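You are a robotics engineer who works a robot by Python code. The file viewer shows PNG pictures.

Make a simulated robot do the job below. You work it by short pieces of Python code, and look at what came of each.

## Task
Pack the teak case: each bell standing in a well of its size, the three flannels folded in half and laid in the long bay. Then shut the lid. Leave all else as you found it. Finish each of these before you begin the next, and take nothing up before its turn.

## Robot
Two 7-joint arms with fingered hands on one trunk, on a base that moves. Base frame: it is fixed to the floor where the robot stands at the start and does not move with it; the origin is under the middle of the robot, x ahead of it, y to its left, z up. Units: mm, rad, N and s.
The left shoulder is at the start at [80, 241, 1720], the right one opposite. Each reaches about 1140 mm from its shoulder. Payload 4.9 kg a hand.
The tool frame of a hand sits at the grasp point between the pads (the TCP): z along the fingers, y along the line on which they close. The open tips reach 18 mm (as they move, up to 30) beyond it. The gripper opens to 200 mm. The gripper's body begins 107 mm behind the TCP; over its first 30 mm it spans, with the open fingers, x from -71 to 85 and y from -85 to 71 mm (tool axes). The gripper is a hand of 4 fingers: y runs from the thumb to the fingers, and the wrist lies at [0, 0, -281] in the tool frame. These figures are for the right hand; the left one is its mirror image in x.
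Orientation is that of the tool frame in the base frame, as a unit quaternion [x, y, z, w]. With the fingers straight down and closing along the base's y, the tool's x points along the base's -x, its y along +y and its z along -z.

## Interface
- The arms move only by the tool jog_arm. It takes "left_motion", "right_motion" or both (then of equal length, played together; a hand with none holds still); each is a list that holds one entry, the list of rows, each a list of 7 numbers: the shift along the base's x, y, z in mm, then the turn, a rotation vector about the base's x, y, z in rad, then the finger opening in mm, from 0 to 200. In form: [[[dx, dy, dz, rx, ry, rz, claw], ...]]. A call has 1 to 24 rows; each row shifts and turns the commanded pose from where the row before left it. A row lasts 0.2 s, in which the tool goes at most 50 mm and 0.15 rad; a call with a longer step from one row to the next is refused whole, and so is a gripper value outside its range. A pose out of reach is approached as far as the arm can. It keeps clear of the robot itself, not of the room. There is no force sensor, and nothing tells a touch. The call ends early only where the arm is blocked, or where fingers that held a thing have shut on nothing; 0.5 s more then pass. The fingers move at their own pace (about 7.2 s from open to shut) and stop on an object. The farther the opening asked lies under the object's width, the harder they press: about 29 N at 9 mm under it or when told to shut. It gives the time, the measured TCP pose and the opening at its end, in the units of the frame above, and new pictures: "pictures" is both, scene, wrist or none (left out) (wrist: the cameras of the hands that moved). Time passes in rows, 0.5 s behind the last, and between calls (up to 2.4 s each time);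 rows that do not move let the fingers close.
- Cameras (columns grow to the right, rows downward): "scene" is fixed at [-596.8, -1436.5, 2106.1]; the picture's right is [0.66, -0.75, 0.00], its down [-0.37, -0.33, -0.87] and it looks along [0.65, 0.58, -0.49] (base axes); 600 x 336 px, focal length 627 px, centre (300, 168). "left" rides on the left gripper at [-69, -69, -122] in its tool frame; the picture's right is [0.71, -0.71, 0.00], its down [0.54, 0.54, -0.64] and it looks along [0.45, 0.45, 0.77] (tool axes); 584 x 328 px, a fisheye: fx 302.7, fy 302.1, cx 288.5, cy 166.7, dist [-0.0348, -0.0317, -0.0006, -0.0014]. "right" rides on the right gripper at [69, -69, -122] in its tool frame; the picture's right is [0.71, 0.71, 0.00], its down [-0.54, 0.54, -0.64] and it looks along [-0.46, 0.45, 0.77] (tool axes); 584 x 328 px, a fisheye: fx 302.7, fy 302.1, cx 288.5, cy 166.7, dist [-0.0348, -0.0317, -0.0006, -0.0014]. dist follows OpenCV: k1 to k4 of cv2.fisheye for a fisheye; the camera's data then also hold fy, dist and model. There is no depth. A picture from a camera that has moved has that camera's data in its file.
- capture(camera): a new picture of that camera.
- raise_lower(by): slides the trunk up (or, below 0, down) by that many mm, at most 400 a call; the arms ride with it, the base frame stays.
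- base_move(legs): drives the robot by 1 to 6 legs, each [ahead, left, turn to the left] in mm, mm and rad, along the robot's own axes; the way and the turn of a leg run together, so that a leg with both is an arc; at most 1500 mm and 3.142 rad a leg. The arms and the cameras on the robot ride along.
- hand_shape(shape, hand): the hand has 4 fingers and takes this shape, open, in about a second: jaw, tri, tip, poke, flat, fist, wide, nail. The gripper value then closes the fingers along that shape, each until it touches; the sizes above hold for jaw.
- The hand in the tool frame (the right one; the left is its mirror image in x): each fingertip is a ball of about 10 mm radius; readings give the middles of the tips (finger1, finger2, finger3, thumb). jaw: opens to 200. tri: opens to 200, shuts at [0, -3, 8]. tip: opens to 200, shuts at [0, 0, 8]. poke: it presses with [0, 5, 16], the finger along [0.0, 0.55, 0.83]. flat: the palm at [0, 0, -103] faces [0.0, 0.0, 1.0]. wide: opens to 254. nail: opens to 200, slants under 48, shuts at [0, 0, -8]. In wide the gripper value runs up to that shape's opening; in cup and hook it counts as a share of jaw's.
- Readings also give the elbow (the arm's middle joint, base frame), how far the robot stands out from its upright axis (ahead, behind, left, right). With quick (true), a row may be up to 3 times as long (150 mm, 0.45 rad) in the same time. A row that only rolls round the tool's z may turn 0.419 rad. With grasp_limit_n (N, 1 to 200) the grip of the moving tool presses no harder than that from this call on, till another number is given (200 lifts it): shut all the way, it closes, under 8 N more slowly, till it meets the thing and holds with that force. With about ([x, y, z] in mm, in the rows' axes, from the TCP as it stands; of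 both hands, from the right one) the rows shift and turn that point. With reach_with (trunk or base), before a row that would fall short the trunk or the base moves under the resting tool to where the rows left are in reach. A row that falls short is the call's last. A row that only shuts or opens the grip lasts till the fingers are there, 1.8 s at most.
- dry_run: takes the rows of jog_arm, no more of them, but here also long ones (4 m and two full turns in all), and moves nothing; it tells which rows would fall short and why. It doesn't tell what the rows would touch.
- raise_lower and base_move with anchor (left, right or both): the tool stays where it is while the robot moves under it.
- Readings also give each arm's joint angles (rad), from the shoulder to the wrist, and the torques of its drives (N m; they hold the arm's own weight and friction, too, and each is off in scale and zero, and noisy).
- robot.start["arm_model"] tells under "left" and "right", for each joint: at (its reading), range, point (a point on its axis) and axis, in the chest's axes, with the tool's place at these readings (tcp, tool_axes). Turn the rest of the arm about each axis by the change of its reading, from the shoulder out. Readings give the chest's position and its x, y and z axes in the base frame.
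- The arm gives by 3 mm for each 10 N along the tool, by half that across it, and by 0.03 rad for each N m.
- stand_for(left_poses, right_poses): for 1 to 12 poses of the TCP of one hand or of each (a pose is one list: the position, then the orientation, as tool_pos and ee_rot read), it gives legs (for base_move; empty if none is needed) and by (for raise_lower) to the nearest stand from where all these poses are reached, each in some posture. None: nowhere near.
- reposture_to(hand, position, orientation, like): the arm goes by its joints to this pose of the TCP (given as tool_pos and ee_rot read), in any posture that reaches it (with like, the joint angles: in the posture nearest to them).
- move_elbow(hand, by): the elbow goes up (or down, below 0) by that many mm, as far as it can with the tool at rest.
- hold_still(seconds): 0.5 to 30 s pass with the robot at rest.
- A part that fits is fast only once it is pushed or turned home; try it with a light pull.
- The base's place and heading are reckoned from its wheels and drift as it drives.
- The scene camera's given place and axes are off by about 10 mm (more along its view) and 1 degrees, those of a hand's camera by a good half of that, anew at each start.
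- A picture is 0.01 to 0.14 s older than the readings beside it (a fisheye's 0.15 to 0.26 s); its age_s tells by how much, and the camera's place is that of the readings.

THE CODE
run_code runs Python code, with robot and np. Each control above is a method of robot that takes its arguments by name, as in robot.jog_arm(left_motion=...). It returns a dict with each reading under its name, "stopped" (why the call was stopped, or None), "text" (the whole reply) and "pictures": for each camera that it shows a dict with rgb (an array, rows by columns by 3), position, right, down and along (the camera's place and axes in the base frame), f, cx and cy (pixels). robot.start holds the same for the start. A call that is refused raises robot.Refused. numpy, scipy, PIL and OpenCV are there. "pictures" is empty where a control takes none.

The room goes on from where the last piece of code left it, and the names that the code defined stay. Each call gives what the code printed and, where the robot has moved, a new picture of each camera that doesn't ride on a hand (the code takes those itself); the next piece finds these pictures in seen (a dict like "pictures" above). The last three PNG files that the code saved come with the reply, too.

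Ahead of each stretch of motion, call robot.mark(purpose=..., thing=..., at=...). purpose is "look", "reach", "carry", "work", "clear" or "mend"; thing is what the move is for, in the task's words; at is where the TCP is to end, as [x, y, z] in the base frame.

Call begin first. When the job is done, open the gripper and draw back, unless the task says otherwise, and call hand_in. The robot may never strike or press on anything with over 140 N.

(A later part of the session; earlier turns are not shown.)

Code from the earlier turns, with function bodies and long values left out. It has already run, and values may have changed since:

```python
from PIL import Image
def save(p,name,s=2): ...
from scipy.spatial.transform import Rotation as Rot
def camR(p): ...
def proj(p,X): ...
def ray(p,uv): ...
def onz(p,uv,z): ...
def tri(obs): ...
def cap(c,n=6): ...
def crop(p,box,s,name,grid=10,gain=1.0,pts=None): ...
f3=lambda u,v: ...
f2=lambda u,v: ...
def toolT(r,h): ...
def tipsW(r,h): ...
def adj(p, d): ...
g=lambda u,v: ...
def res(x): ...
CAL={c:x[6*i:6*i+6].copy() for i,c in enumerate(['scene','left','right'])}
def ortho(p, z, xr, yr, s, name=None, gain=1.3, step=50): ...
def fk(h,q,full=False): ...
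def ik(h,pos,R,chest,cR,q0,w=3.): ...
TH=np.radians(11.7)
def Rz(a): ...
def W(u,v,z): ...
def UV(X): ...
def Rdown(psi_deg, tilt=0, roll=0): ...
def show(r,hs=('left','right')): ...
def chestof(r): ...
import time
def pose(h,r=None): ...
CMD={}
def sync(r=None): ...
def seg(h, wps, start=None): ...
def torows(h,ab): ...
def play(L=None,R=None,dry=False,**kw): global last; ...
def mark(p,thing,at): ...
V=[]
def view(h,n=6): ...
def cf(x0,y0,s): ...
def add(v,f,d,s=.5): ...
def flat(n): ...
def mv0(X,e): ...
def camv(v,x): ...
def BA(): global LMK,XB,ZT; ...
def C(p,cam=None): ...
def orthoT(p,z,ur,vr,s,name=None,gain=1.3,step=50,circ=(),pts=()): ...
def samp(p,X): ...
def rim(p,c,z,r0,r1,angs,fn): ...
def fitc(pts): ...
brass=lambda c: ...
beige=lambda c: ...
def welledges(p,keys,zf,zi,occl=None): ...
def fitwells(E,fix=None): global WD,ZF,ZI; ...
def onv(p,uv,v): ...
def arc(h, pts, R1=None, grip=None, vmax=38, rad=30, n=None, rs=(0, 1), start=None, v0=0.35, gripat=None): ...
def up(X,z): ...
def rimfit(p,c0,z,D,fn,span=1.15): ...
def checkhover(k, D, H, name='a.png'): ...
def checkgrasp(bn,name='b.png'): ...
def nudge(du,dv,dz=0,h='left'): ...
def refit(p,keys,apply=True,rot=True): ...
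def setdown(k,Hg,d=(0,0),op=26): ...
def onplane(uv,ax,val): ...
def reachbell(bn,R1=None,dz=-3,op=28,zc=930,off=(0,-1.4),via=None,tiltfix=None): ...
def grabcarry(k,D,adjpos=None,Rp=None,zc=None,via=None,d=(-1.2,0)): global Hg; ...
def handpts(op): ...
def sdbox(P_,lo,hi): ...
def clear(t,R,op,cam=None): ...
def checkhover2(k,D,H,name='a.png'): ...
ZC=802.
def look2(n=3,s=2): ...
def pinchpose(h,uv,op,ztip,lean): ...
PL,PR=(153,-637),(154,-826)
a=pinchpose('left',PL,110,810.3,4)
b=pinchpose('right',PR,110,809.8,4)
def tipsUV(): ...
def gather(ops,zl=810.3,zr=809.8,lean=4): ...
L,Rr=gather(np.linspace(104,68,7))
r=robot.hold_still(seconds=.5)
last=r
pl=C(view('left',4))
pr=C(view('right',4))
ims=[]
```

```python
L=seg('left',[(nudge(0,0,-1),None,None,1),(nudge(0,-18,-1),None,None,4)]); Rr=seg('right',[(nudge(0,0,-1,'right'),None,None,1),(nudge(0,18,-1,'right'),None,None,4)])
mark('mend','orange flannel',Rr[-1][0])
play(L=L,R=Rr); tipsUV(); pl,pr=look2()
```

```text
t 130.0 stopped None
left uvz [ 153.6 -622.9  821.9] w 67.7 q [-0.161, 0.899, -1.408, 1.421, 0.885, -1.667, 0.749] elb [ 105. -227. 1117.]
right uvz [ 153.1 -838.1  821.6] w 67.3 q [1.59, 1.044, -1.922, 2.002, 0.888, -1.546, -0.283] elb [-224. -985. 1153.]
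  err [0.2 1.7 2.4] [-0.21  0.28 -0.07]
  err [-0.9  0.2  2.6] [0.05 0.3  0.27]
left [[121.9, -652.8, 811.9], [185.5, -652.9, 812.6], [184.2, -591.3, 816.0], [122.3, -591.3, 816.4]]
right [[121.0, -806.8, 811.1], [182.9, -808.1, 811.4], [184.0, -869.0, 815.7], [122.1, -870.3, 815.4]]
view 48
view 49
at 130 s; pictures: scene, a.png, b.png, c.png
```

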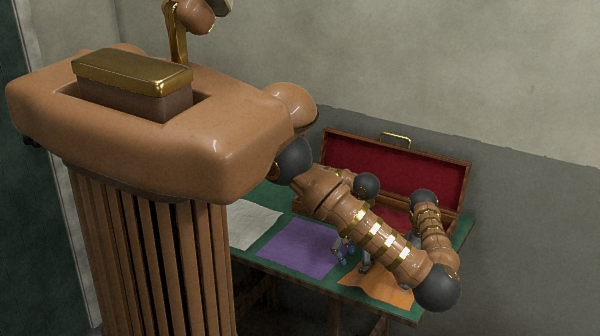

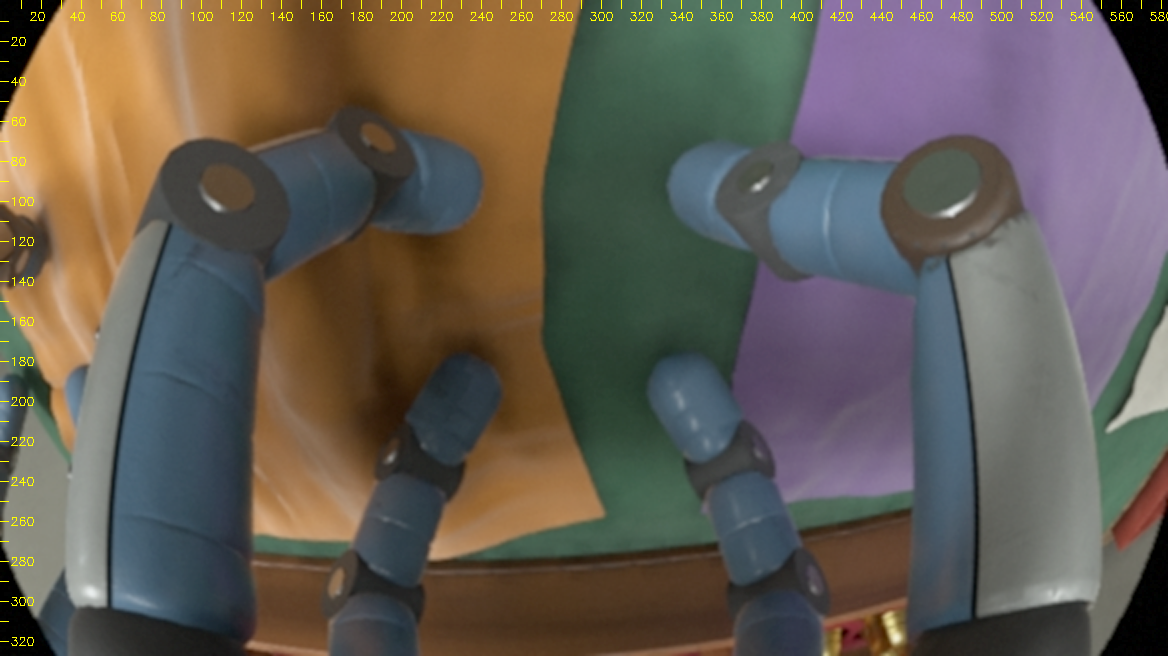

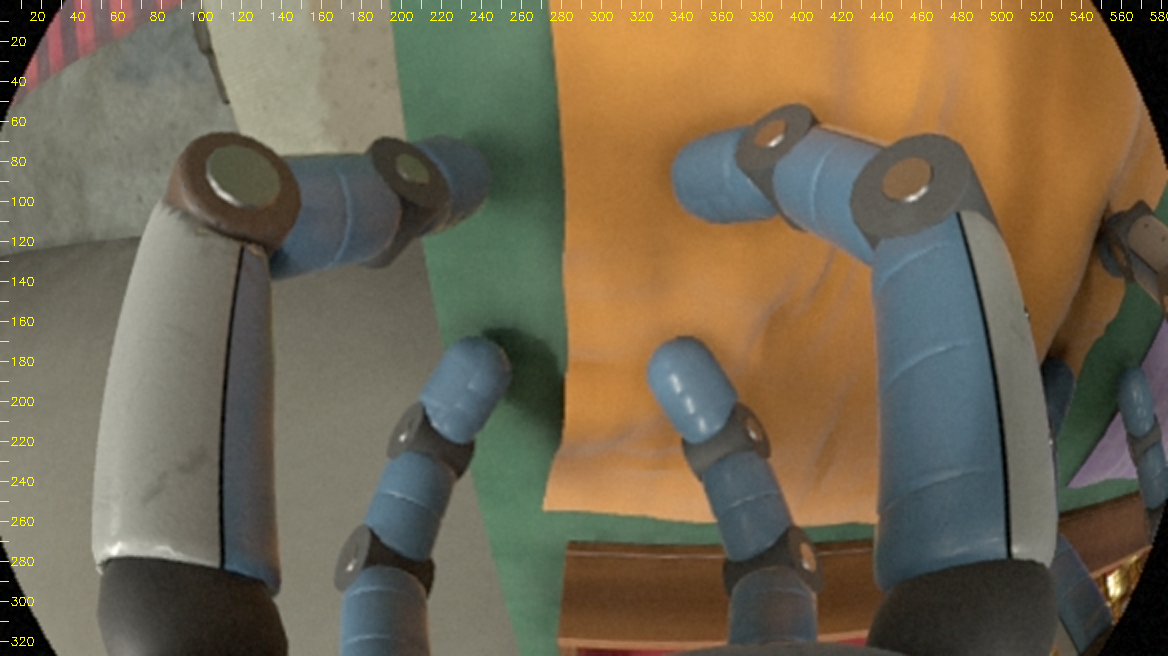

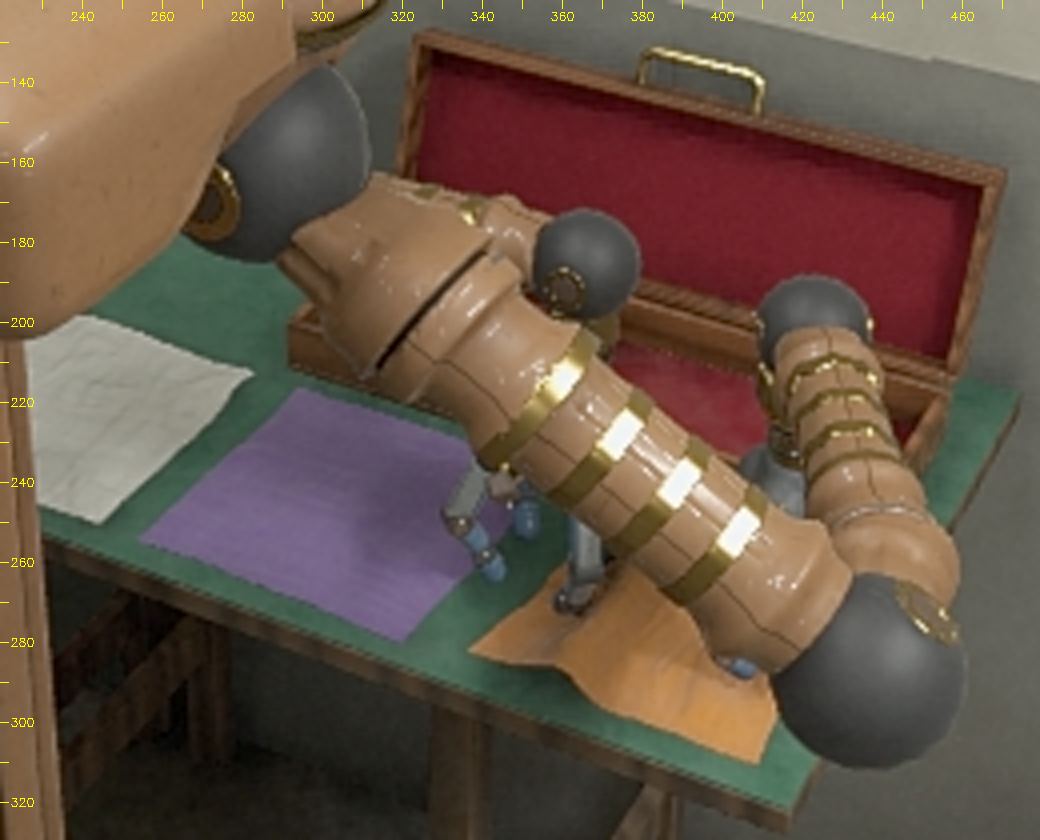

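```python
s1=adj(cap('scene',10),CAL['scene'])
crop(s1,(325,250,425,320),12,'a.png',gain=1.2,grid=0)
orthoT(s1,ZC,(-10,200),(-890,-570),4,'b.png',gain=1.2,step=25)
ims=[]
for p,vr in ((pl,(-760,-590)),(pr,(-870,-700))):
    orthoT(p,ZC,(60,320),vr,3.4,'c.png',gain=1.2,step=25); ims.append(np.array(Image.open('c.png')))
Image.fromarray(np.hstack(ims)).save('c.png')
```

```text
at 130 s; pictures: a.png, b.png, c.png
```

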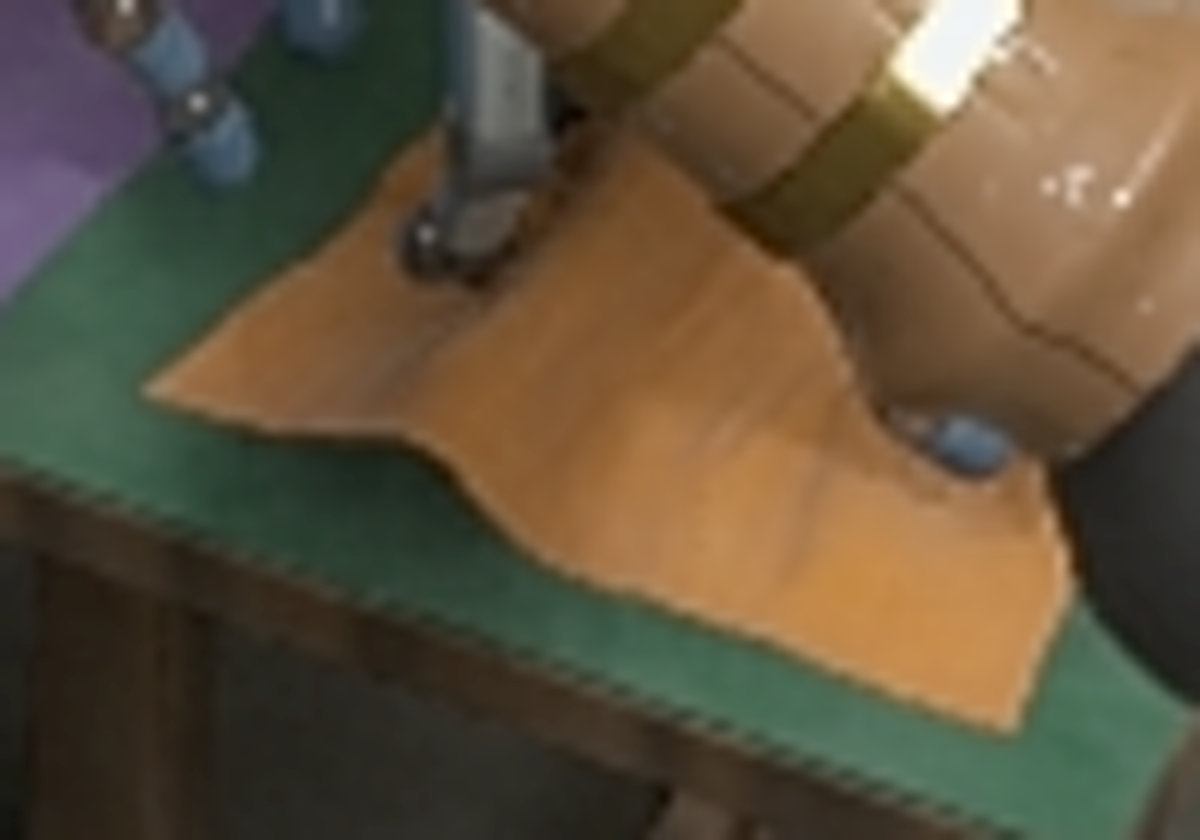

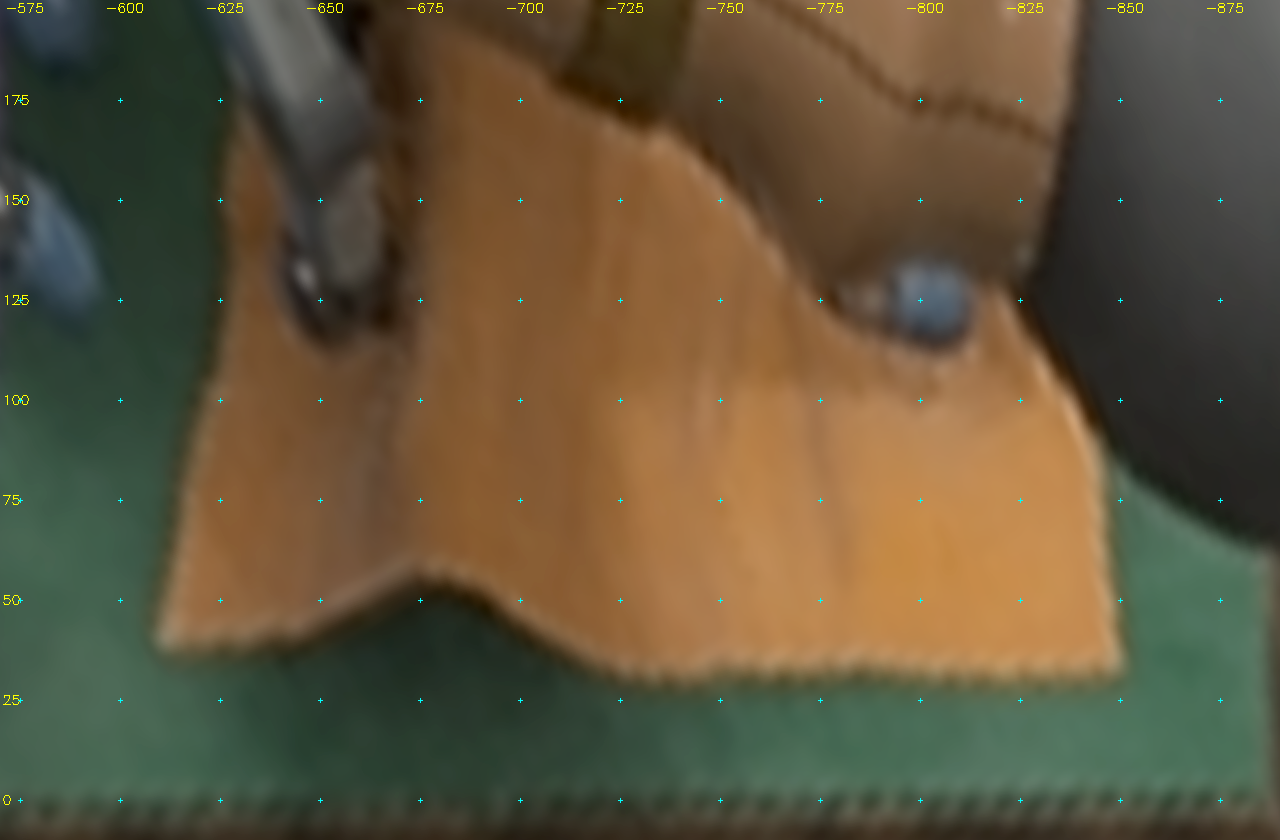

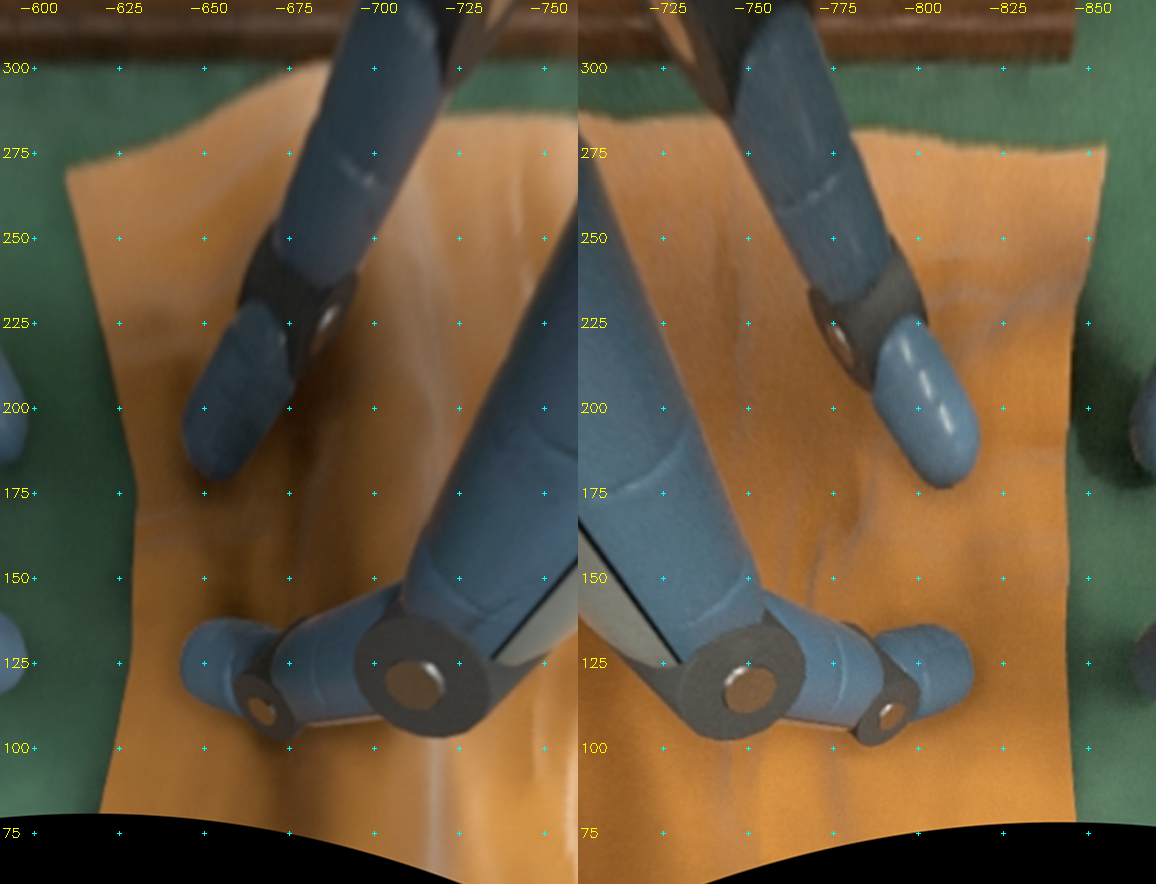

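```python
L=seg('left',[(nudge(0,21,0),None,None,3)]); Rr=seg('right',[(nudge(0,-20,0,'right'),None,None,3)])
L+=seg('left',[(L[-1][0]+[0,0,16],None,None,2)],start=L[-1]); Rr+=seg('right',[(Rr[-1][0]+[0,0,16],None,None,2)],start=Rr[-1])
PL,PR=(153,-637),(154.5,-827)
a=pinchpose('left',PL,122,809.3,4.5); b=pinchpose('right',PR,122,809,4.5)
L+=seg('left',[(a[0]+[0,0,16],a[1],122,6,'io')],start=L[-1]); Rr+=seg('right',[(b[0]+[0,0,16],b[1],122,6,'io')],start=Rr[-1])
mark('mend','orange flannel',b[0])
play(L=L,R=Rr); tipsUV(); pl,pr=look2()
ims=[]
for p,vr in ((pl,(-740,-570)),(pr,(-890,-720))):
    orthoT(p,ZC,(60,310),vr,3,'a.png',gain=1.2,step=25); ims.append(np.array(Image.open('a.png')))
Image.fromarray(np.hstack(ims)).save('a.png')
orthoT(adj(cap('scene',8),CAL['scene']),ZC,(-10,200),(-890,-570),3,'b.png',gain=1.2,step=25);
```

```text
t 132.8 stopped None
left uvz [ 153.1 -587.2  837.3] w 121.4 q [-0.061, 0.888, -1.443, 1.541, 0.88, -1.726, 0.764] elb [ 110. -192. 1113.]
right uvz [ 153.8 -875.3  838. ] w 121.4 q [1.621, 1.08, -1.887, 1.986, 0.925, -1.539, -0.34] elb [-236. -994. 1169.]
  err [0.  0.3 0.1] [-0.13  0.1  -0.08]
  err [-0.9  1.   1.1] [ 0.19  0.01 -0.2 ]
left [[103.5, -635.8, 826.1], [202.9, -637.1, 825.8], [202.4, -537.1, 831.9], [102.5, -536.6, 833.9]]
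right [[103.9, -826.3, 826.7], [203.5, -826.7, 825.8], [203.6, -925.2, 834.0], [104.3, -924.5, 833.8]]
view 50
view 51
at 133 s; pictures: scene, c.png, a.png, b.png
```

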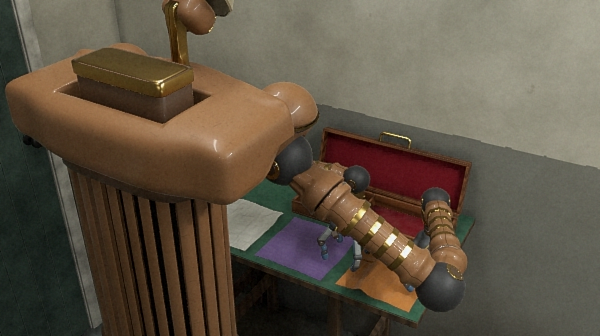

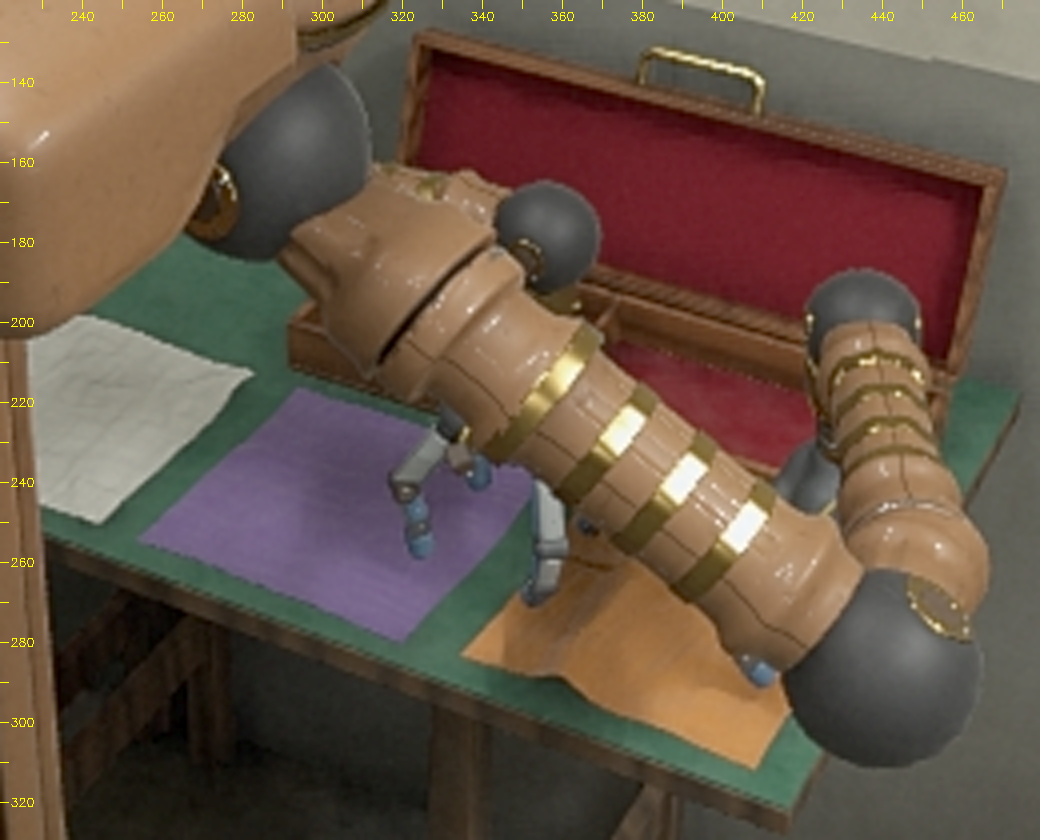

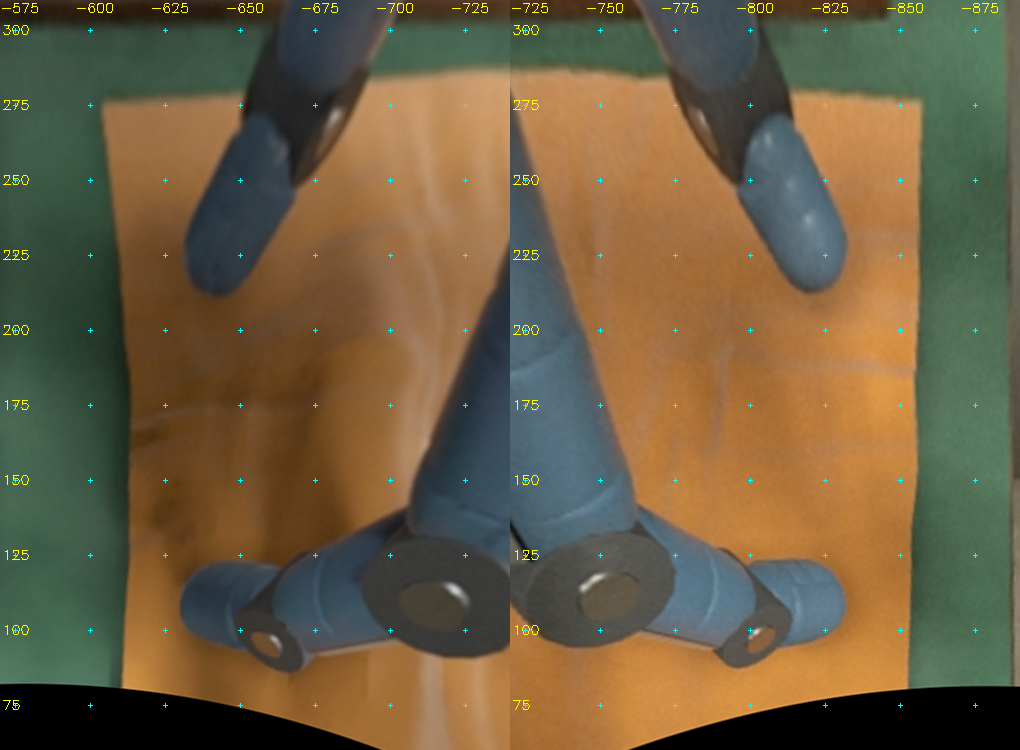

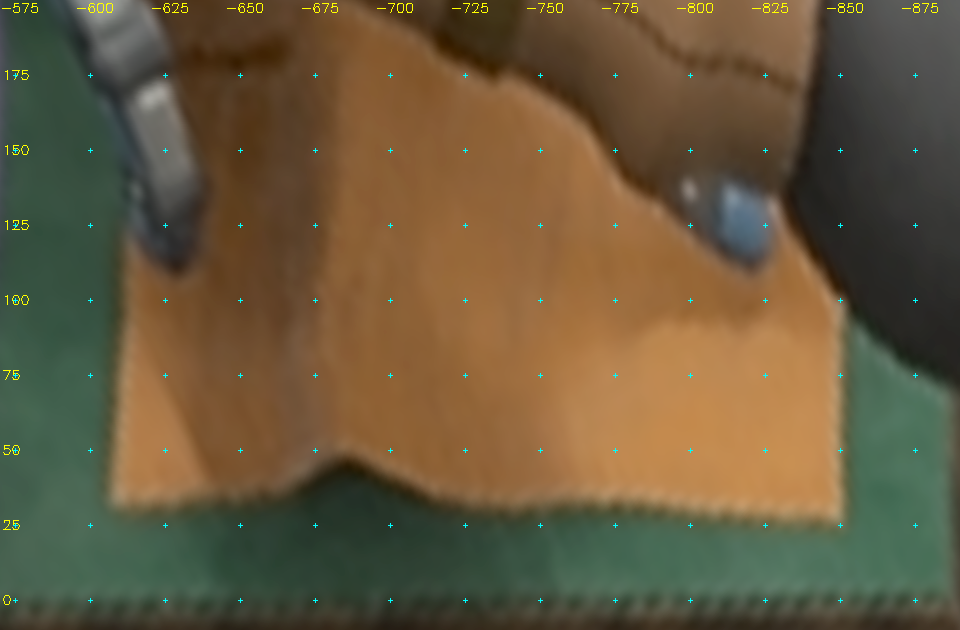

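```python
def gatherpath(h,p0,p1,op0,op1,z0,z1,lean=4.5,step=6):
    out=[]; n=int(round((op0-op1)/step))
    for i in range(1,n+1):
        s=i/n; o=op0+(op1-op0)*s; z=z0+(z1-z0)*min(1,i/2)
        out.append(pinchpose(h,np.array(p0)*(1-s)+np.array(p1)*s,o,z,lean))
    return out
a=pinchpose('left',(154,-641),122,809.3,4.5); b=pinchpose('right',(154,-823),122,809,4.5)
L=seg('left',[(a[0],None,None,3,'o')])+gatherpath('left',(154,-641),(154,-638),122,44,809.3,806.3)
Rr=seg('right',[(b[0],None,None,3,'o')])+gatherpath('right',(154,-823),(154,-826),122,44,809,806)
mark('work','orange flannel',Rr[-1][0])
play(L=L,R=Rr); tipsUV(); pl,pr=look2()
```

```text
t 136.5 stopped None
left uvz [ 154.1 -615.3  815.3] w 43.9 q [-0.148, 0.887, -1.414, 1.424, 0.869, -1.672, 0.744] elb [ 103. -223. 1113.]
right uvz [ 153.  -847.9  817.5] w 46.5 q [1.599, 1.042, -1.925, 1.99, 0.874, -1.541, -0.293] elb [-228. -984. 1153.]
  err [-0.   0.7 -0.8] [-0.09  0.25 -0.07]
  err [-0.9 -0.2  1.7] [-0.1   0.22 -0.1 ]
left [[144.4, -625.3, 816.7], [163.8, -625.6, 817.1], [163.9, -606.2, 817.6], [141.0, -601.7, 815.0]]
right [[134.1, -830.9, 811.4], [171.5, -831.3, 811.0], [173.0, -868.1, 812.9], [131.0, -869.9, 811.9]]
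view 52
view 53
at 137 s; pictures: scene, a.png, b.png, c.png
```

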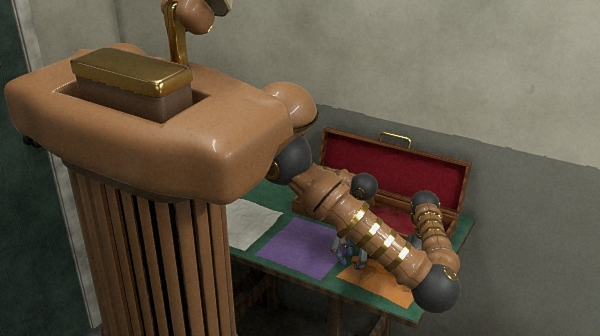

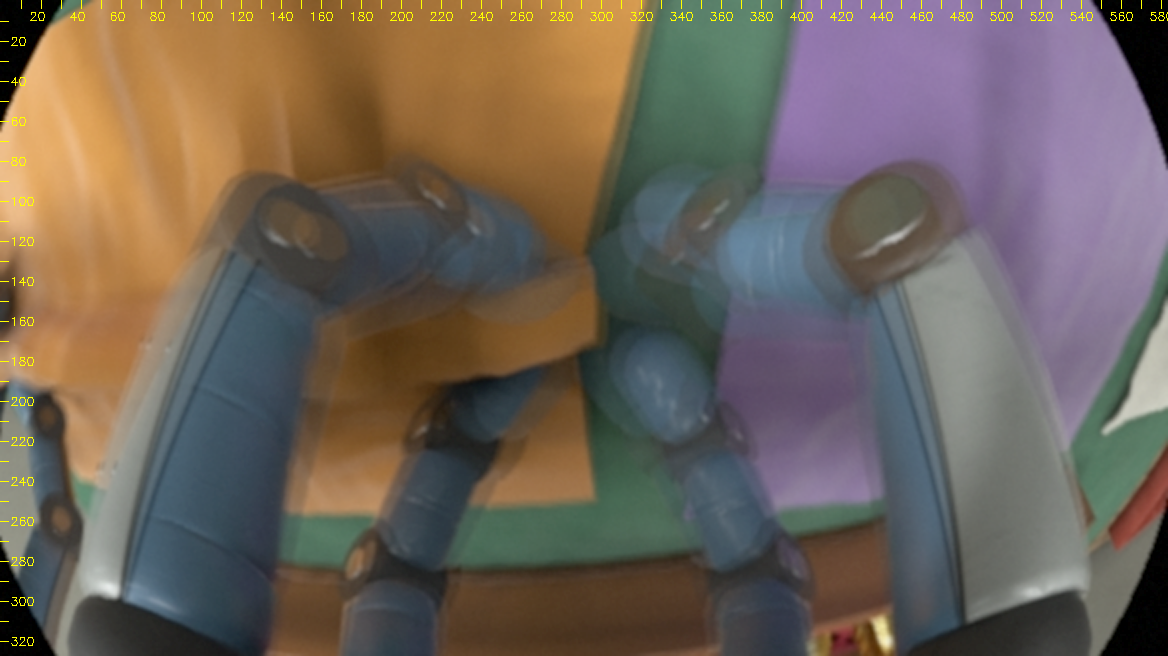

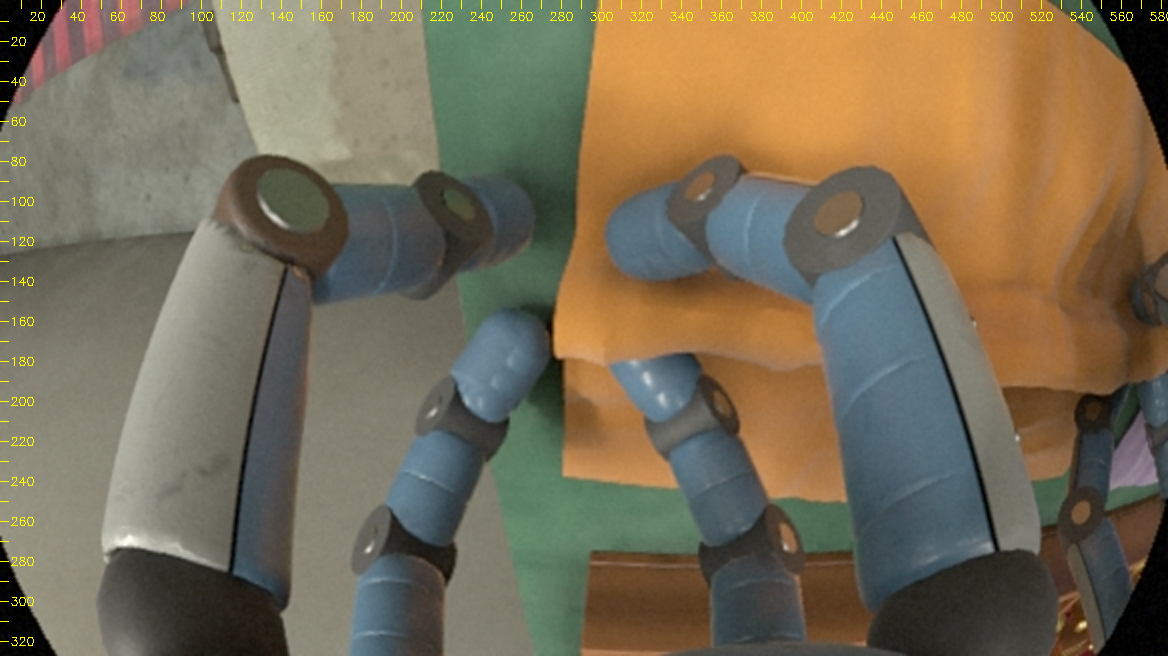

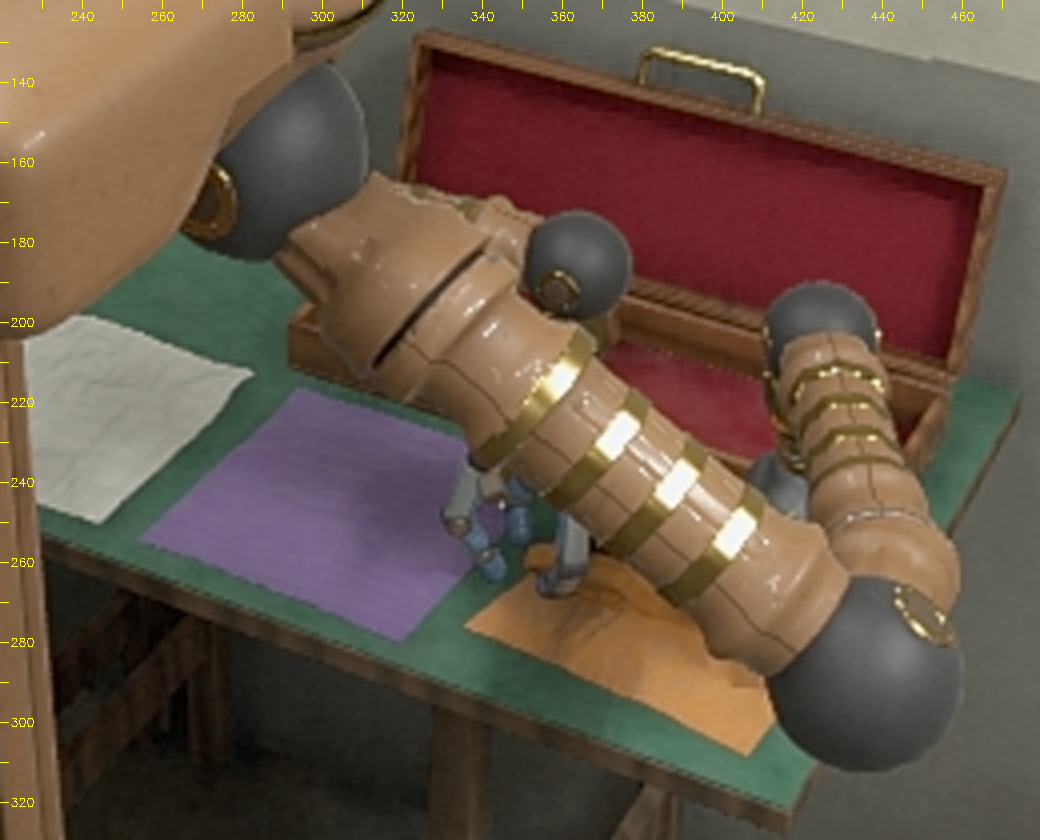

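```python
r=robot.hold_still(seconds=.5); last=r; show(r); tipsUV()
pl=C(view('left',3)); pr=C(view('right',3))
crop(pl,(100,40,420,290),4,'c.png',gain=1.2)
ims=[]
for p,vr in ((pl,(-740,-570)),(pr,(-890,-720))):
    orthoT(p,ZC,(60,310),vr,3,'a.png',gain=1.2,step=25); ims.append(np.array(Image.open('a.png')))
Image.fromarray(np.hstack(ims)).save('a.png')
orthoT(adj(cap('scene',8),CAL['scene']),ZC,(-10,200),(-890,-570),3,'b.png',gain=1.2,step=25);
```

```text
t 137.6 stopped None
left uvz [ 154.3 -614.4  819.8] w 44.2 q [-0.143, 0.888, -1.414, 1.433, 0.871, -1.676, 0.744] elb [ 104. -221. 1114.]
right uvz [ 152.9 -848.9  819.7] w 43.6 q [1.599, 1.044, -1.922, 1.988, 0.876, -1.541, -0.297] elb [-227. -984. 1154.]
left [[133.6, -635.2, 811.1], [174.3, -634.4, 810.8], [176.8, -591.6, 813.8], [131.4, -591.0, 813.9]]
right [[131.0, -828.2, 811.4], [174.6, -828.6, 810.0], [175.5, -871.1, 813.3], [129.9, -871.7, 813.3]]
view 54
view 55
at 138 s; pictures: scene, c.png, a.png, b.png
```

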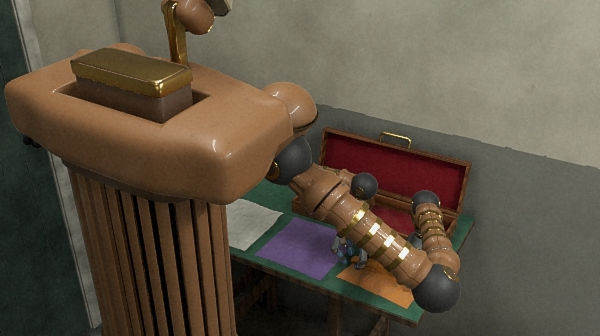

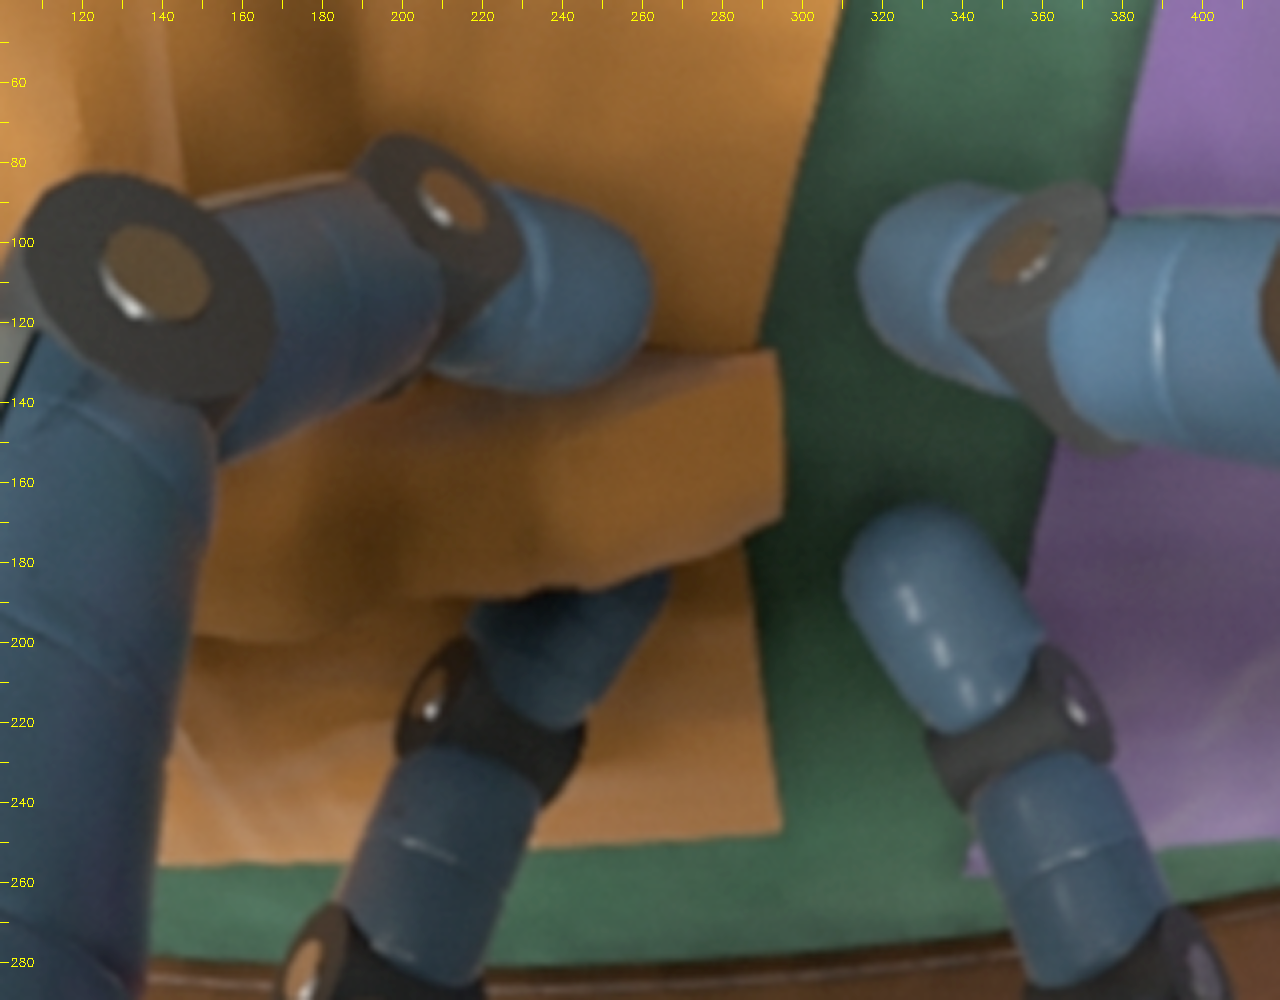

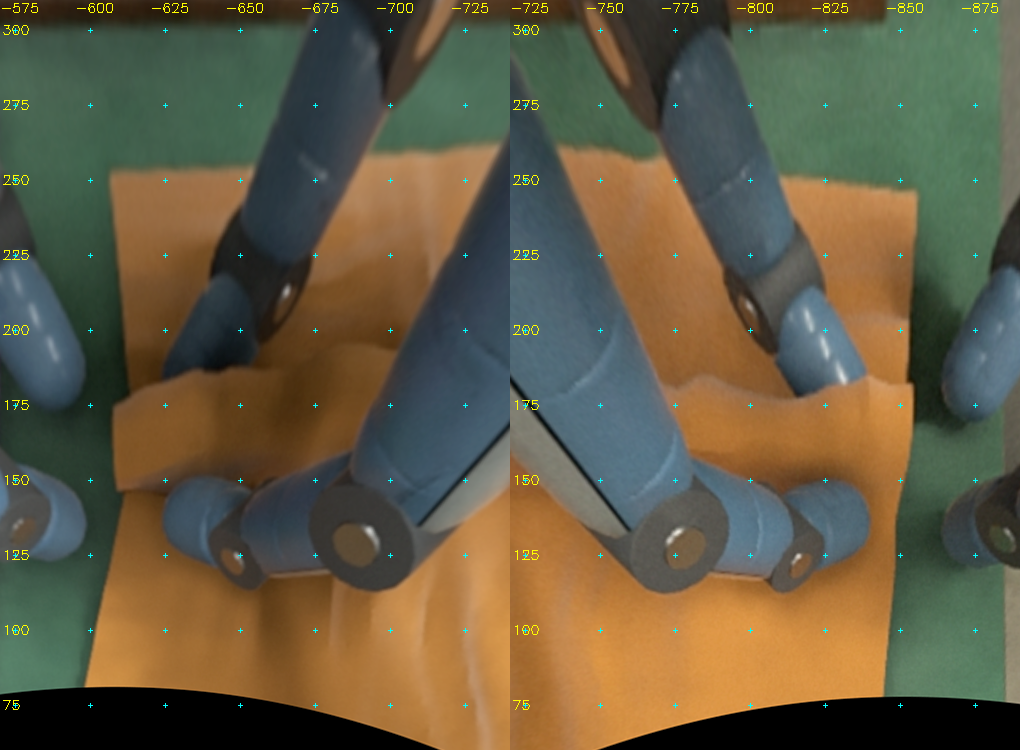

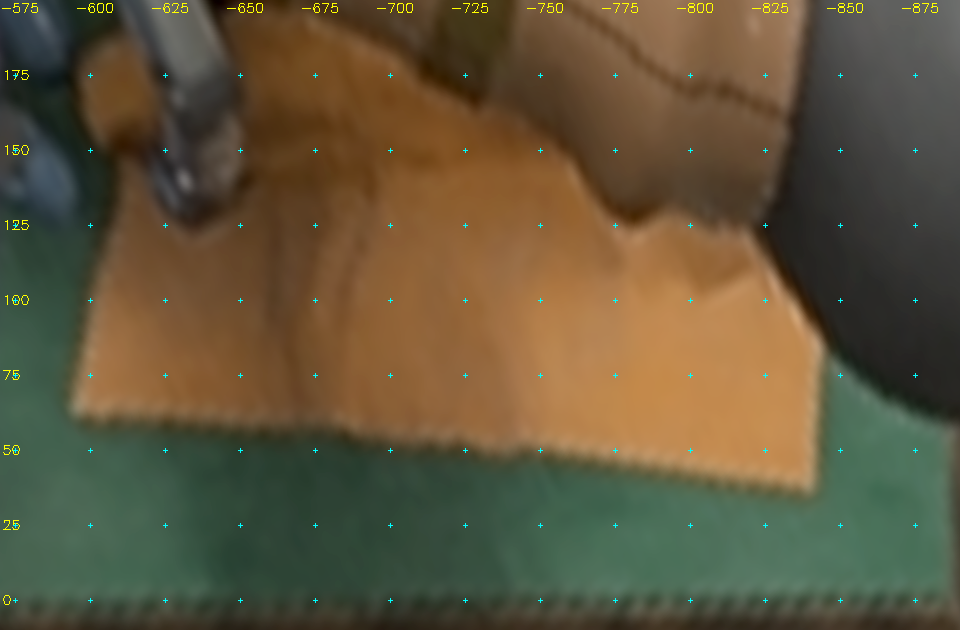

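```python
b=pinchpose('right',(141,-824),80,809,4.5)
Rr=seg('right',[(CMD['right'][0]+[0,0,11],None,None,2),(b[0]+[0,0,8],None,80,4,'io')])
mark('mend','orange flannel',b[0])
play(R=Rr); tipsUV(); time.sleep(.5)
pr=C(view('right',3))
orthoT(pr,ZC,(60,310),(-890,-720),3,'a.png',gain=1.2,step=25)
orthoT(adj(cap('scene',8),CAL['scene']),ZC,(-10,200),(-890,-570),3,'b.png',gain=1.2,step=25);
```

```text
t 139.4 stopped None
right uvz [ 139.6 -857.8  828.5] w 78.5 q [1.637, 1.061, -1.927, 2.019, 0.887, -1.546, -0.309] elb [-244. -989. 1160.]
  err [-1.5  0.5  0.8] [-0.14  0.11 -0.09]
left [[131.5, -636.7, 811.1], [177.1, -636.8, 811.3], [177.0, -591.8, 815.2], [131.5, -591.2, 815.2]]
right [[104.2, -823.4, 817.4], [175.7, -823.1, 818.0], [175.6, -893.6, 823.3], [104.1, -893.4, 823.8]]
view 56
at 139 s; pictures: scene, a.png, b.png
```

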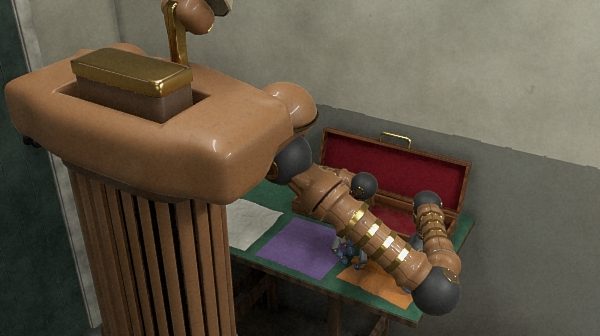

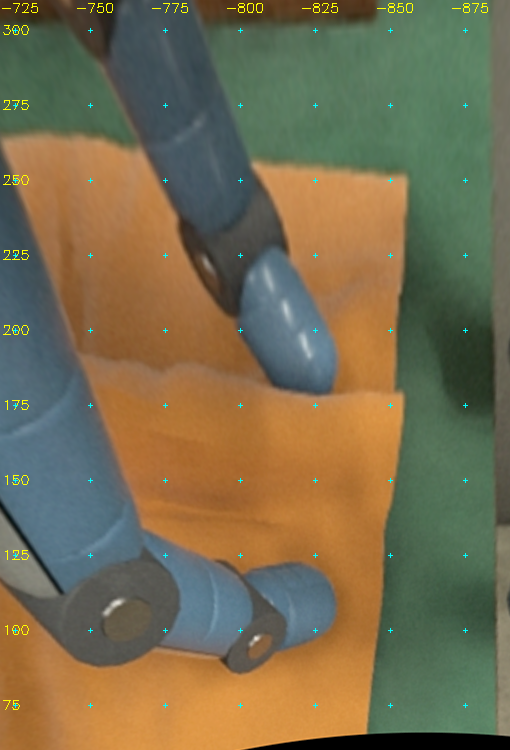

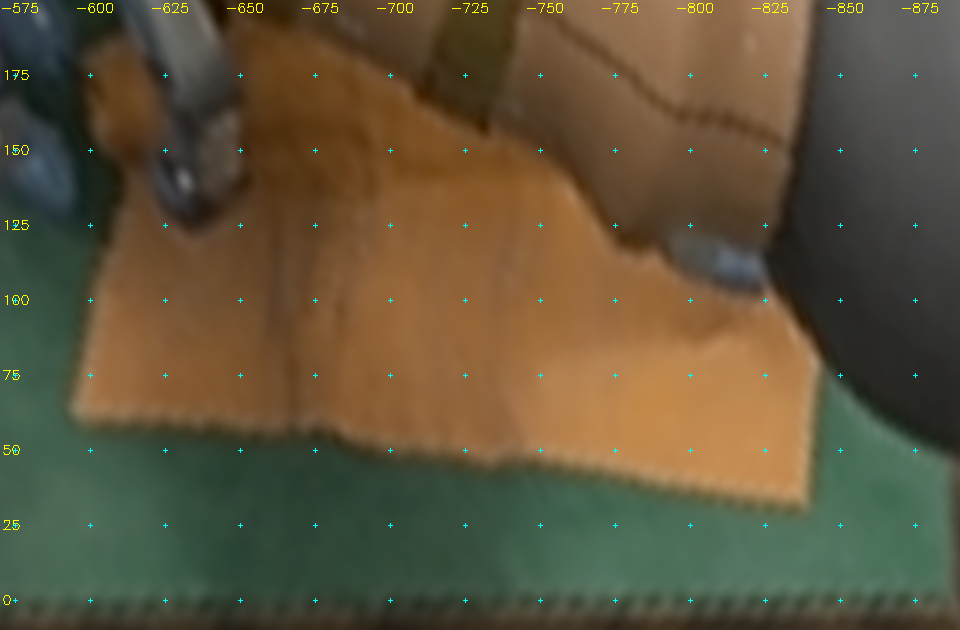

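```python
b=pinchpose('right',(142.5,-819),80,808,4.5)
Rr=seg('right',[(b[0],None,None,2,'o')])+gatherpath('right',(142.5,-819),(150,-821),80,44,808,805)
mark('work','orange flannel',Rr[-1][0])
play(R=Rr); r=robot.hold_still(seconds=.5); last=r; tipsUV(); time.sleep(.3)
pr=C(view('right',3))
orthoT(pr,ZC,(60,310),(-890,-720),3,'a.png',gain=1.2,step=25)
orthoT(adj(cap('scene',8),CAL['scene']),ZC,(-10,200),(-890,-570),3,'b.png',gain=1.2,step=25);
```

```text
t 141.5 stopped None
right uvz [ 148.8 -841.9  814.8] w 44.2 q [1.604, 1.035, -1.937, 1.998, 0.862, -1.543, -0.284] elb [-230. -982. 1149.]
  err [-1.4  0.8  0. ] [-0.1   0.22 -0.1 ]
left [[130.0, -636.7, 811.3], [177.3, -637.6, 811.4], [176.5, -592.4, 815.7], [131.0, -591.9, 815.8]]
right [[129.5, -825.0, 810.6], [168.3, -824.7, 811.4], [171.8, -867.7, 812.5], [126.3, -867.6, 813.0]]
view 57
at 142 s; pictures: scene, a.png, b.png
```

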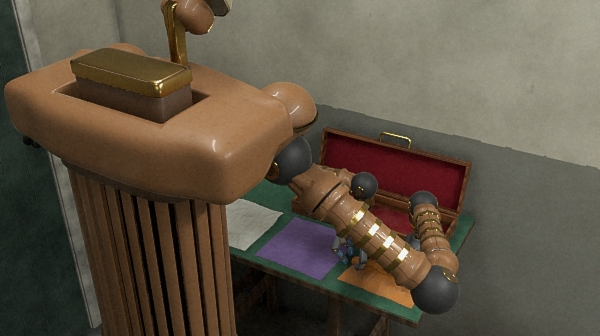

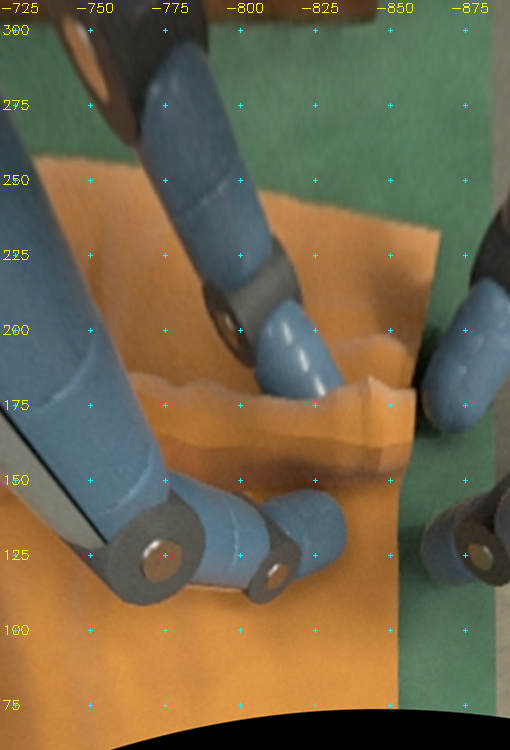

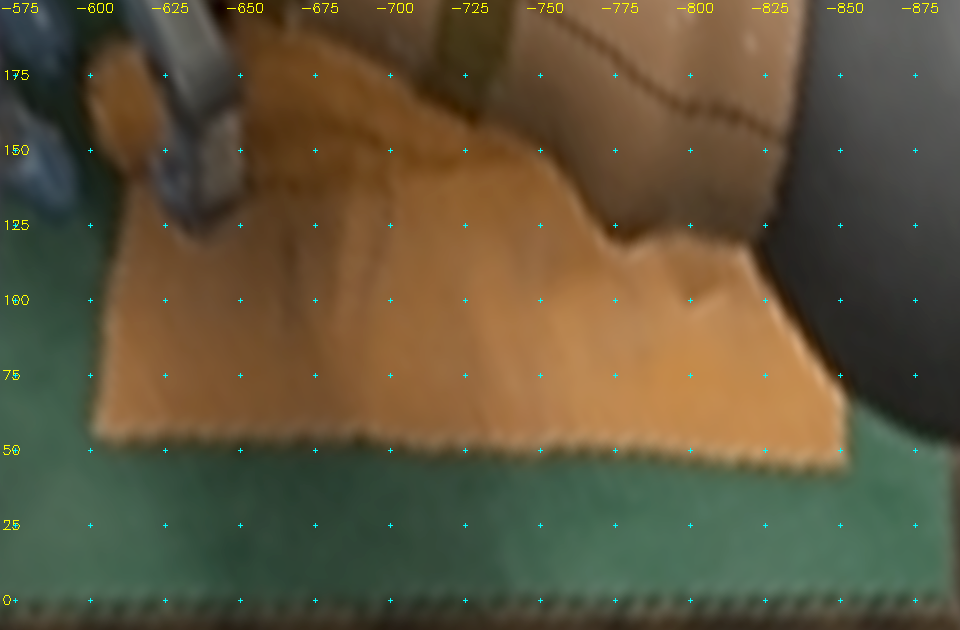

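```python
def finalpinch(h,p0,p1,z0):
    out=[]
    for i,o in enumerate([37,30,22,14,0,0,0,0]):
        s=min(1,(i+1)/5); X,R,_=pinchpose(h,np.array(p0)*(1-s)+np.array(p1)*s,max(o,3),z0+(809-z0)*s**2,4.5-3*s); out.append((X,R,o))
    return out
L=finalpinch('left',(154,-638),(154,-638),806.3); Rr=finalpinch('right',(150,-821),(150,-825),805)
play(L=L,R=Rr,grasp_limit_n=20); tipsUV(); pl,pr=look2()
```

```text
t 144.2 stopped None
left uvz [ 153.8 -629.5  817. ] w 26.7 q [-0.147, 0.888, -1.412, 1.429, 0.873, -1.627, 0.745] elb [ 104. -222. 1113.]
right uvz [ 150.1 -832.7  821.4] w 1.7 q [1.614, 1.038, -1.92, 2.009, 0.916, -1.525, -0.295] elb [-233. -984. 1150.]
  err [-0.3  0.6 -0.2] [-0.05  0.2  -0.08]
  err [0.  0.2 4.2] [-0.03 -0.33 -0.3 ]
left [[144.9, -635.5, 815.1], [164.2, -636.4, 814.6], [161.6, -622.5, 816.0], [143.1, -618.9, 813.9]]
right [[138.8, -824.0, 811.7], [159.5, -824.6, 811.8], [162.9, -844.5, 812.1], [141.5, -841.6, 812.5]]
view 58
view 59
at 145 s; pictures: scene, a.png, b.png, c.png
```

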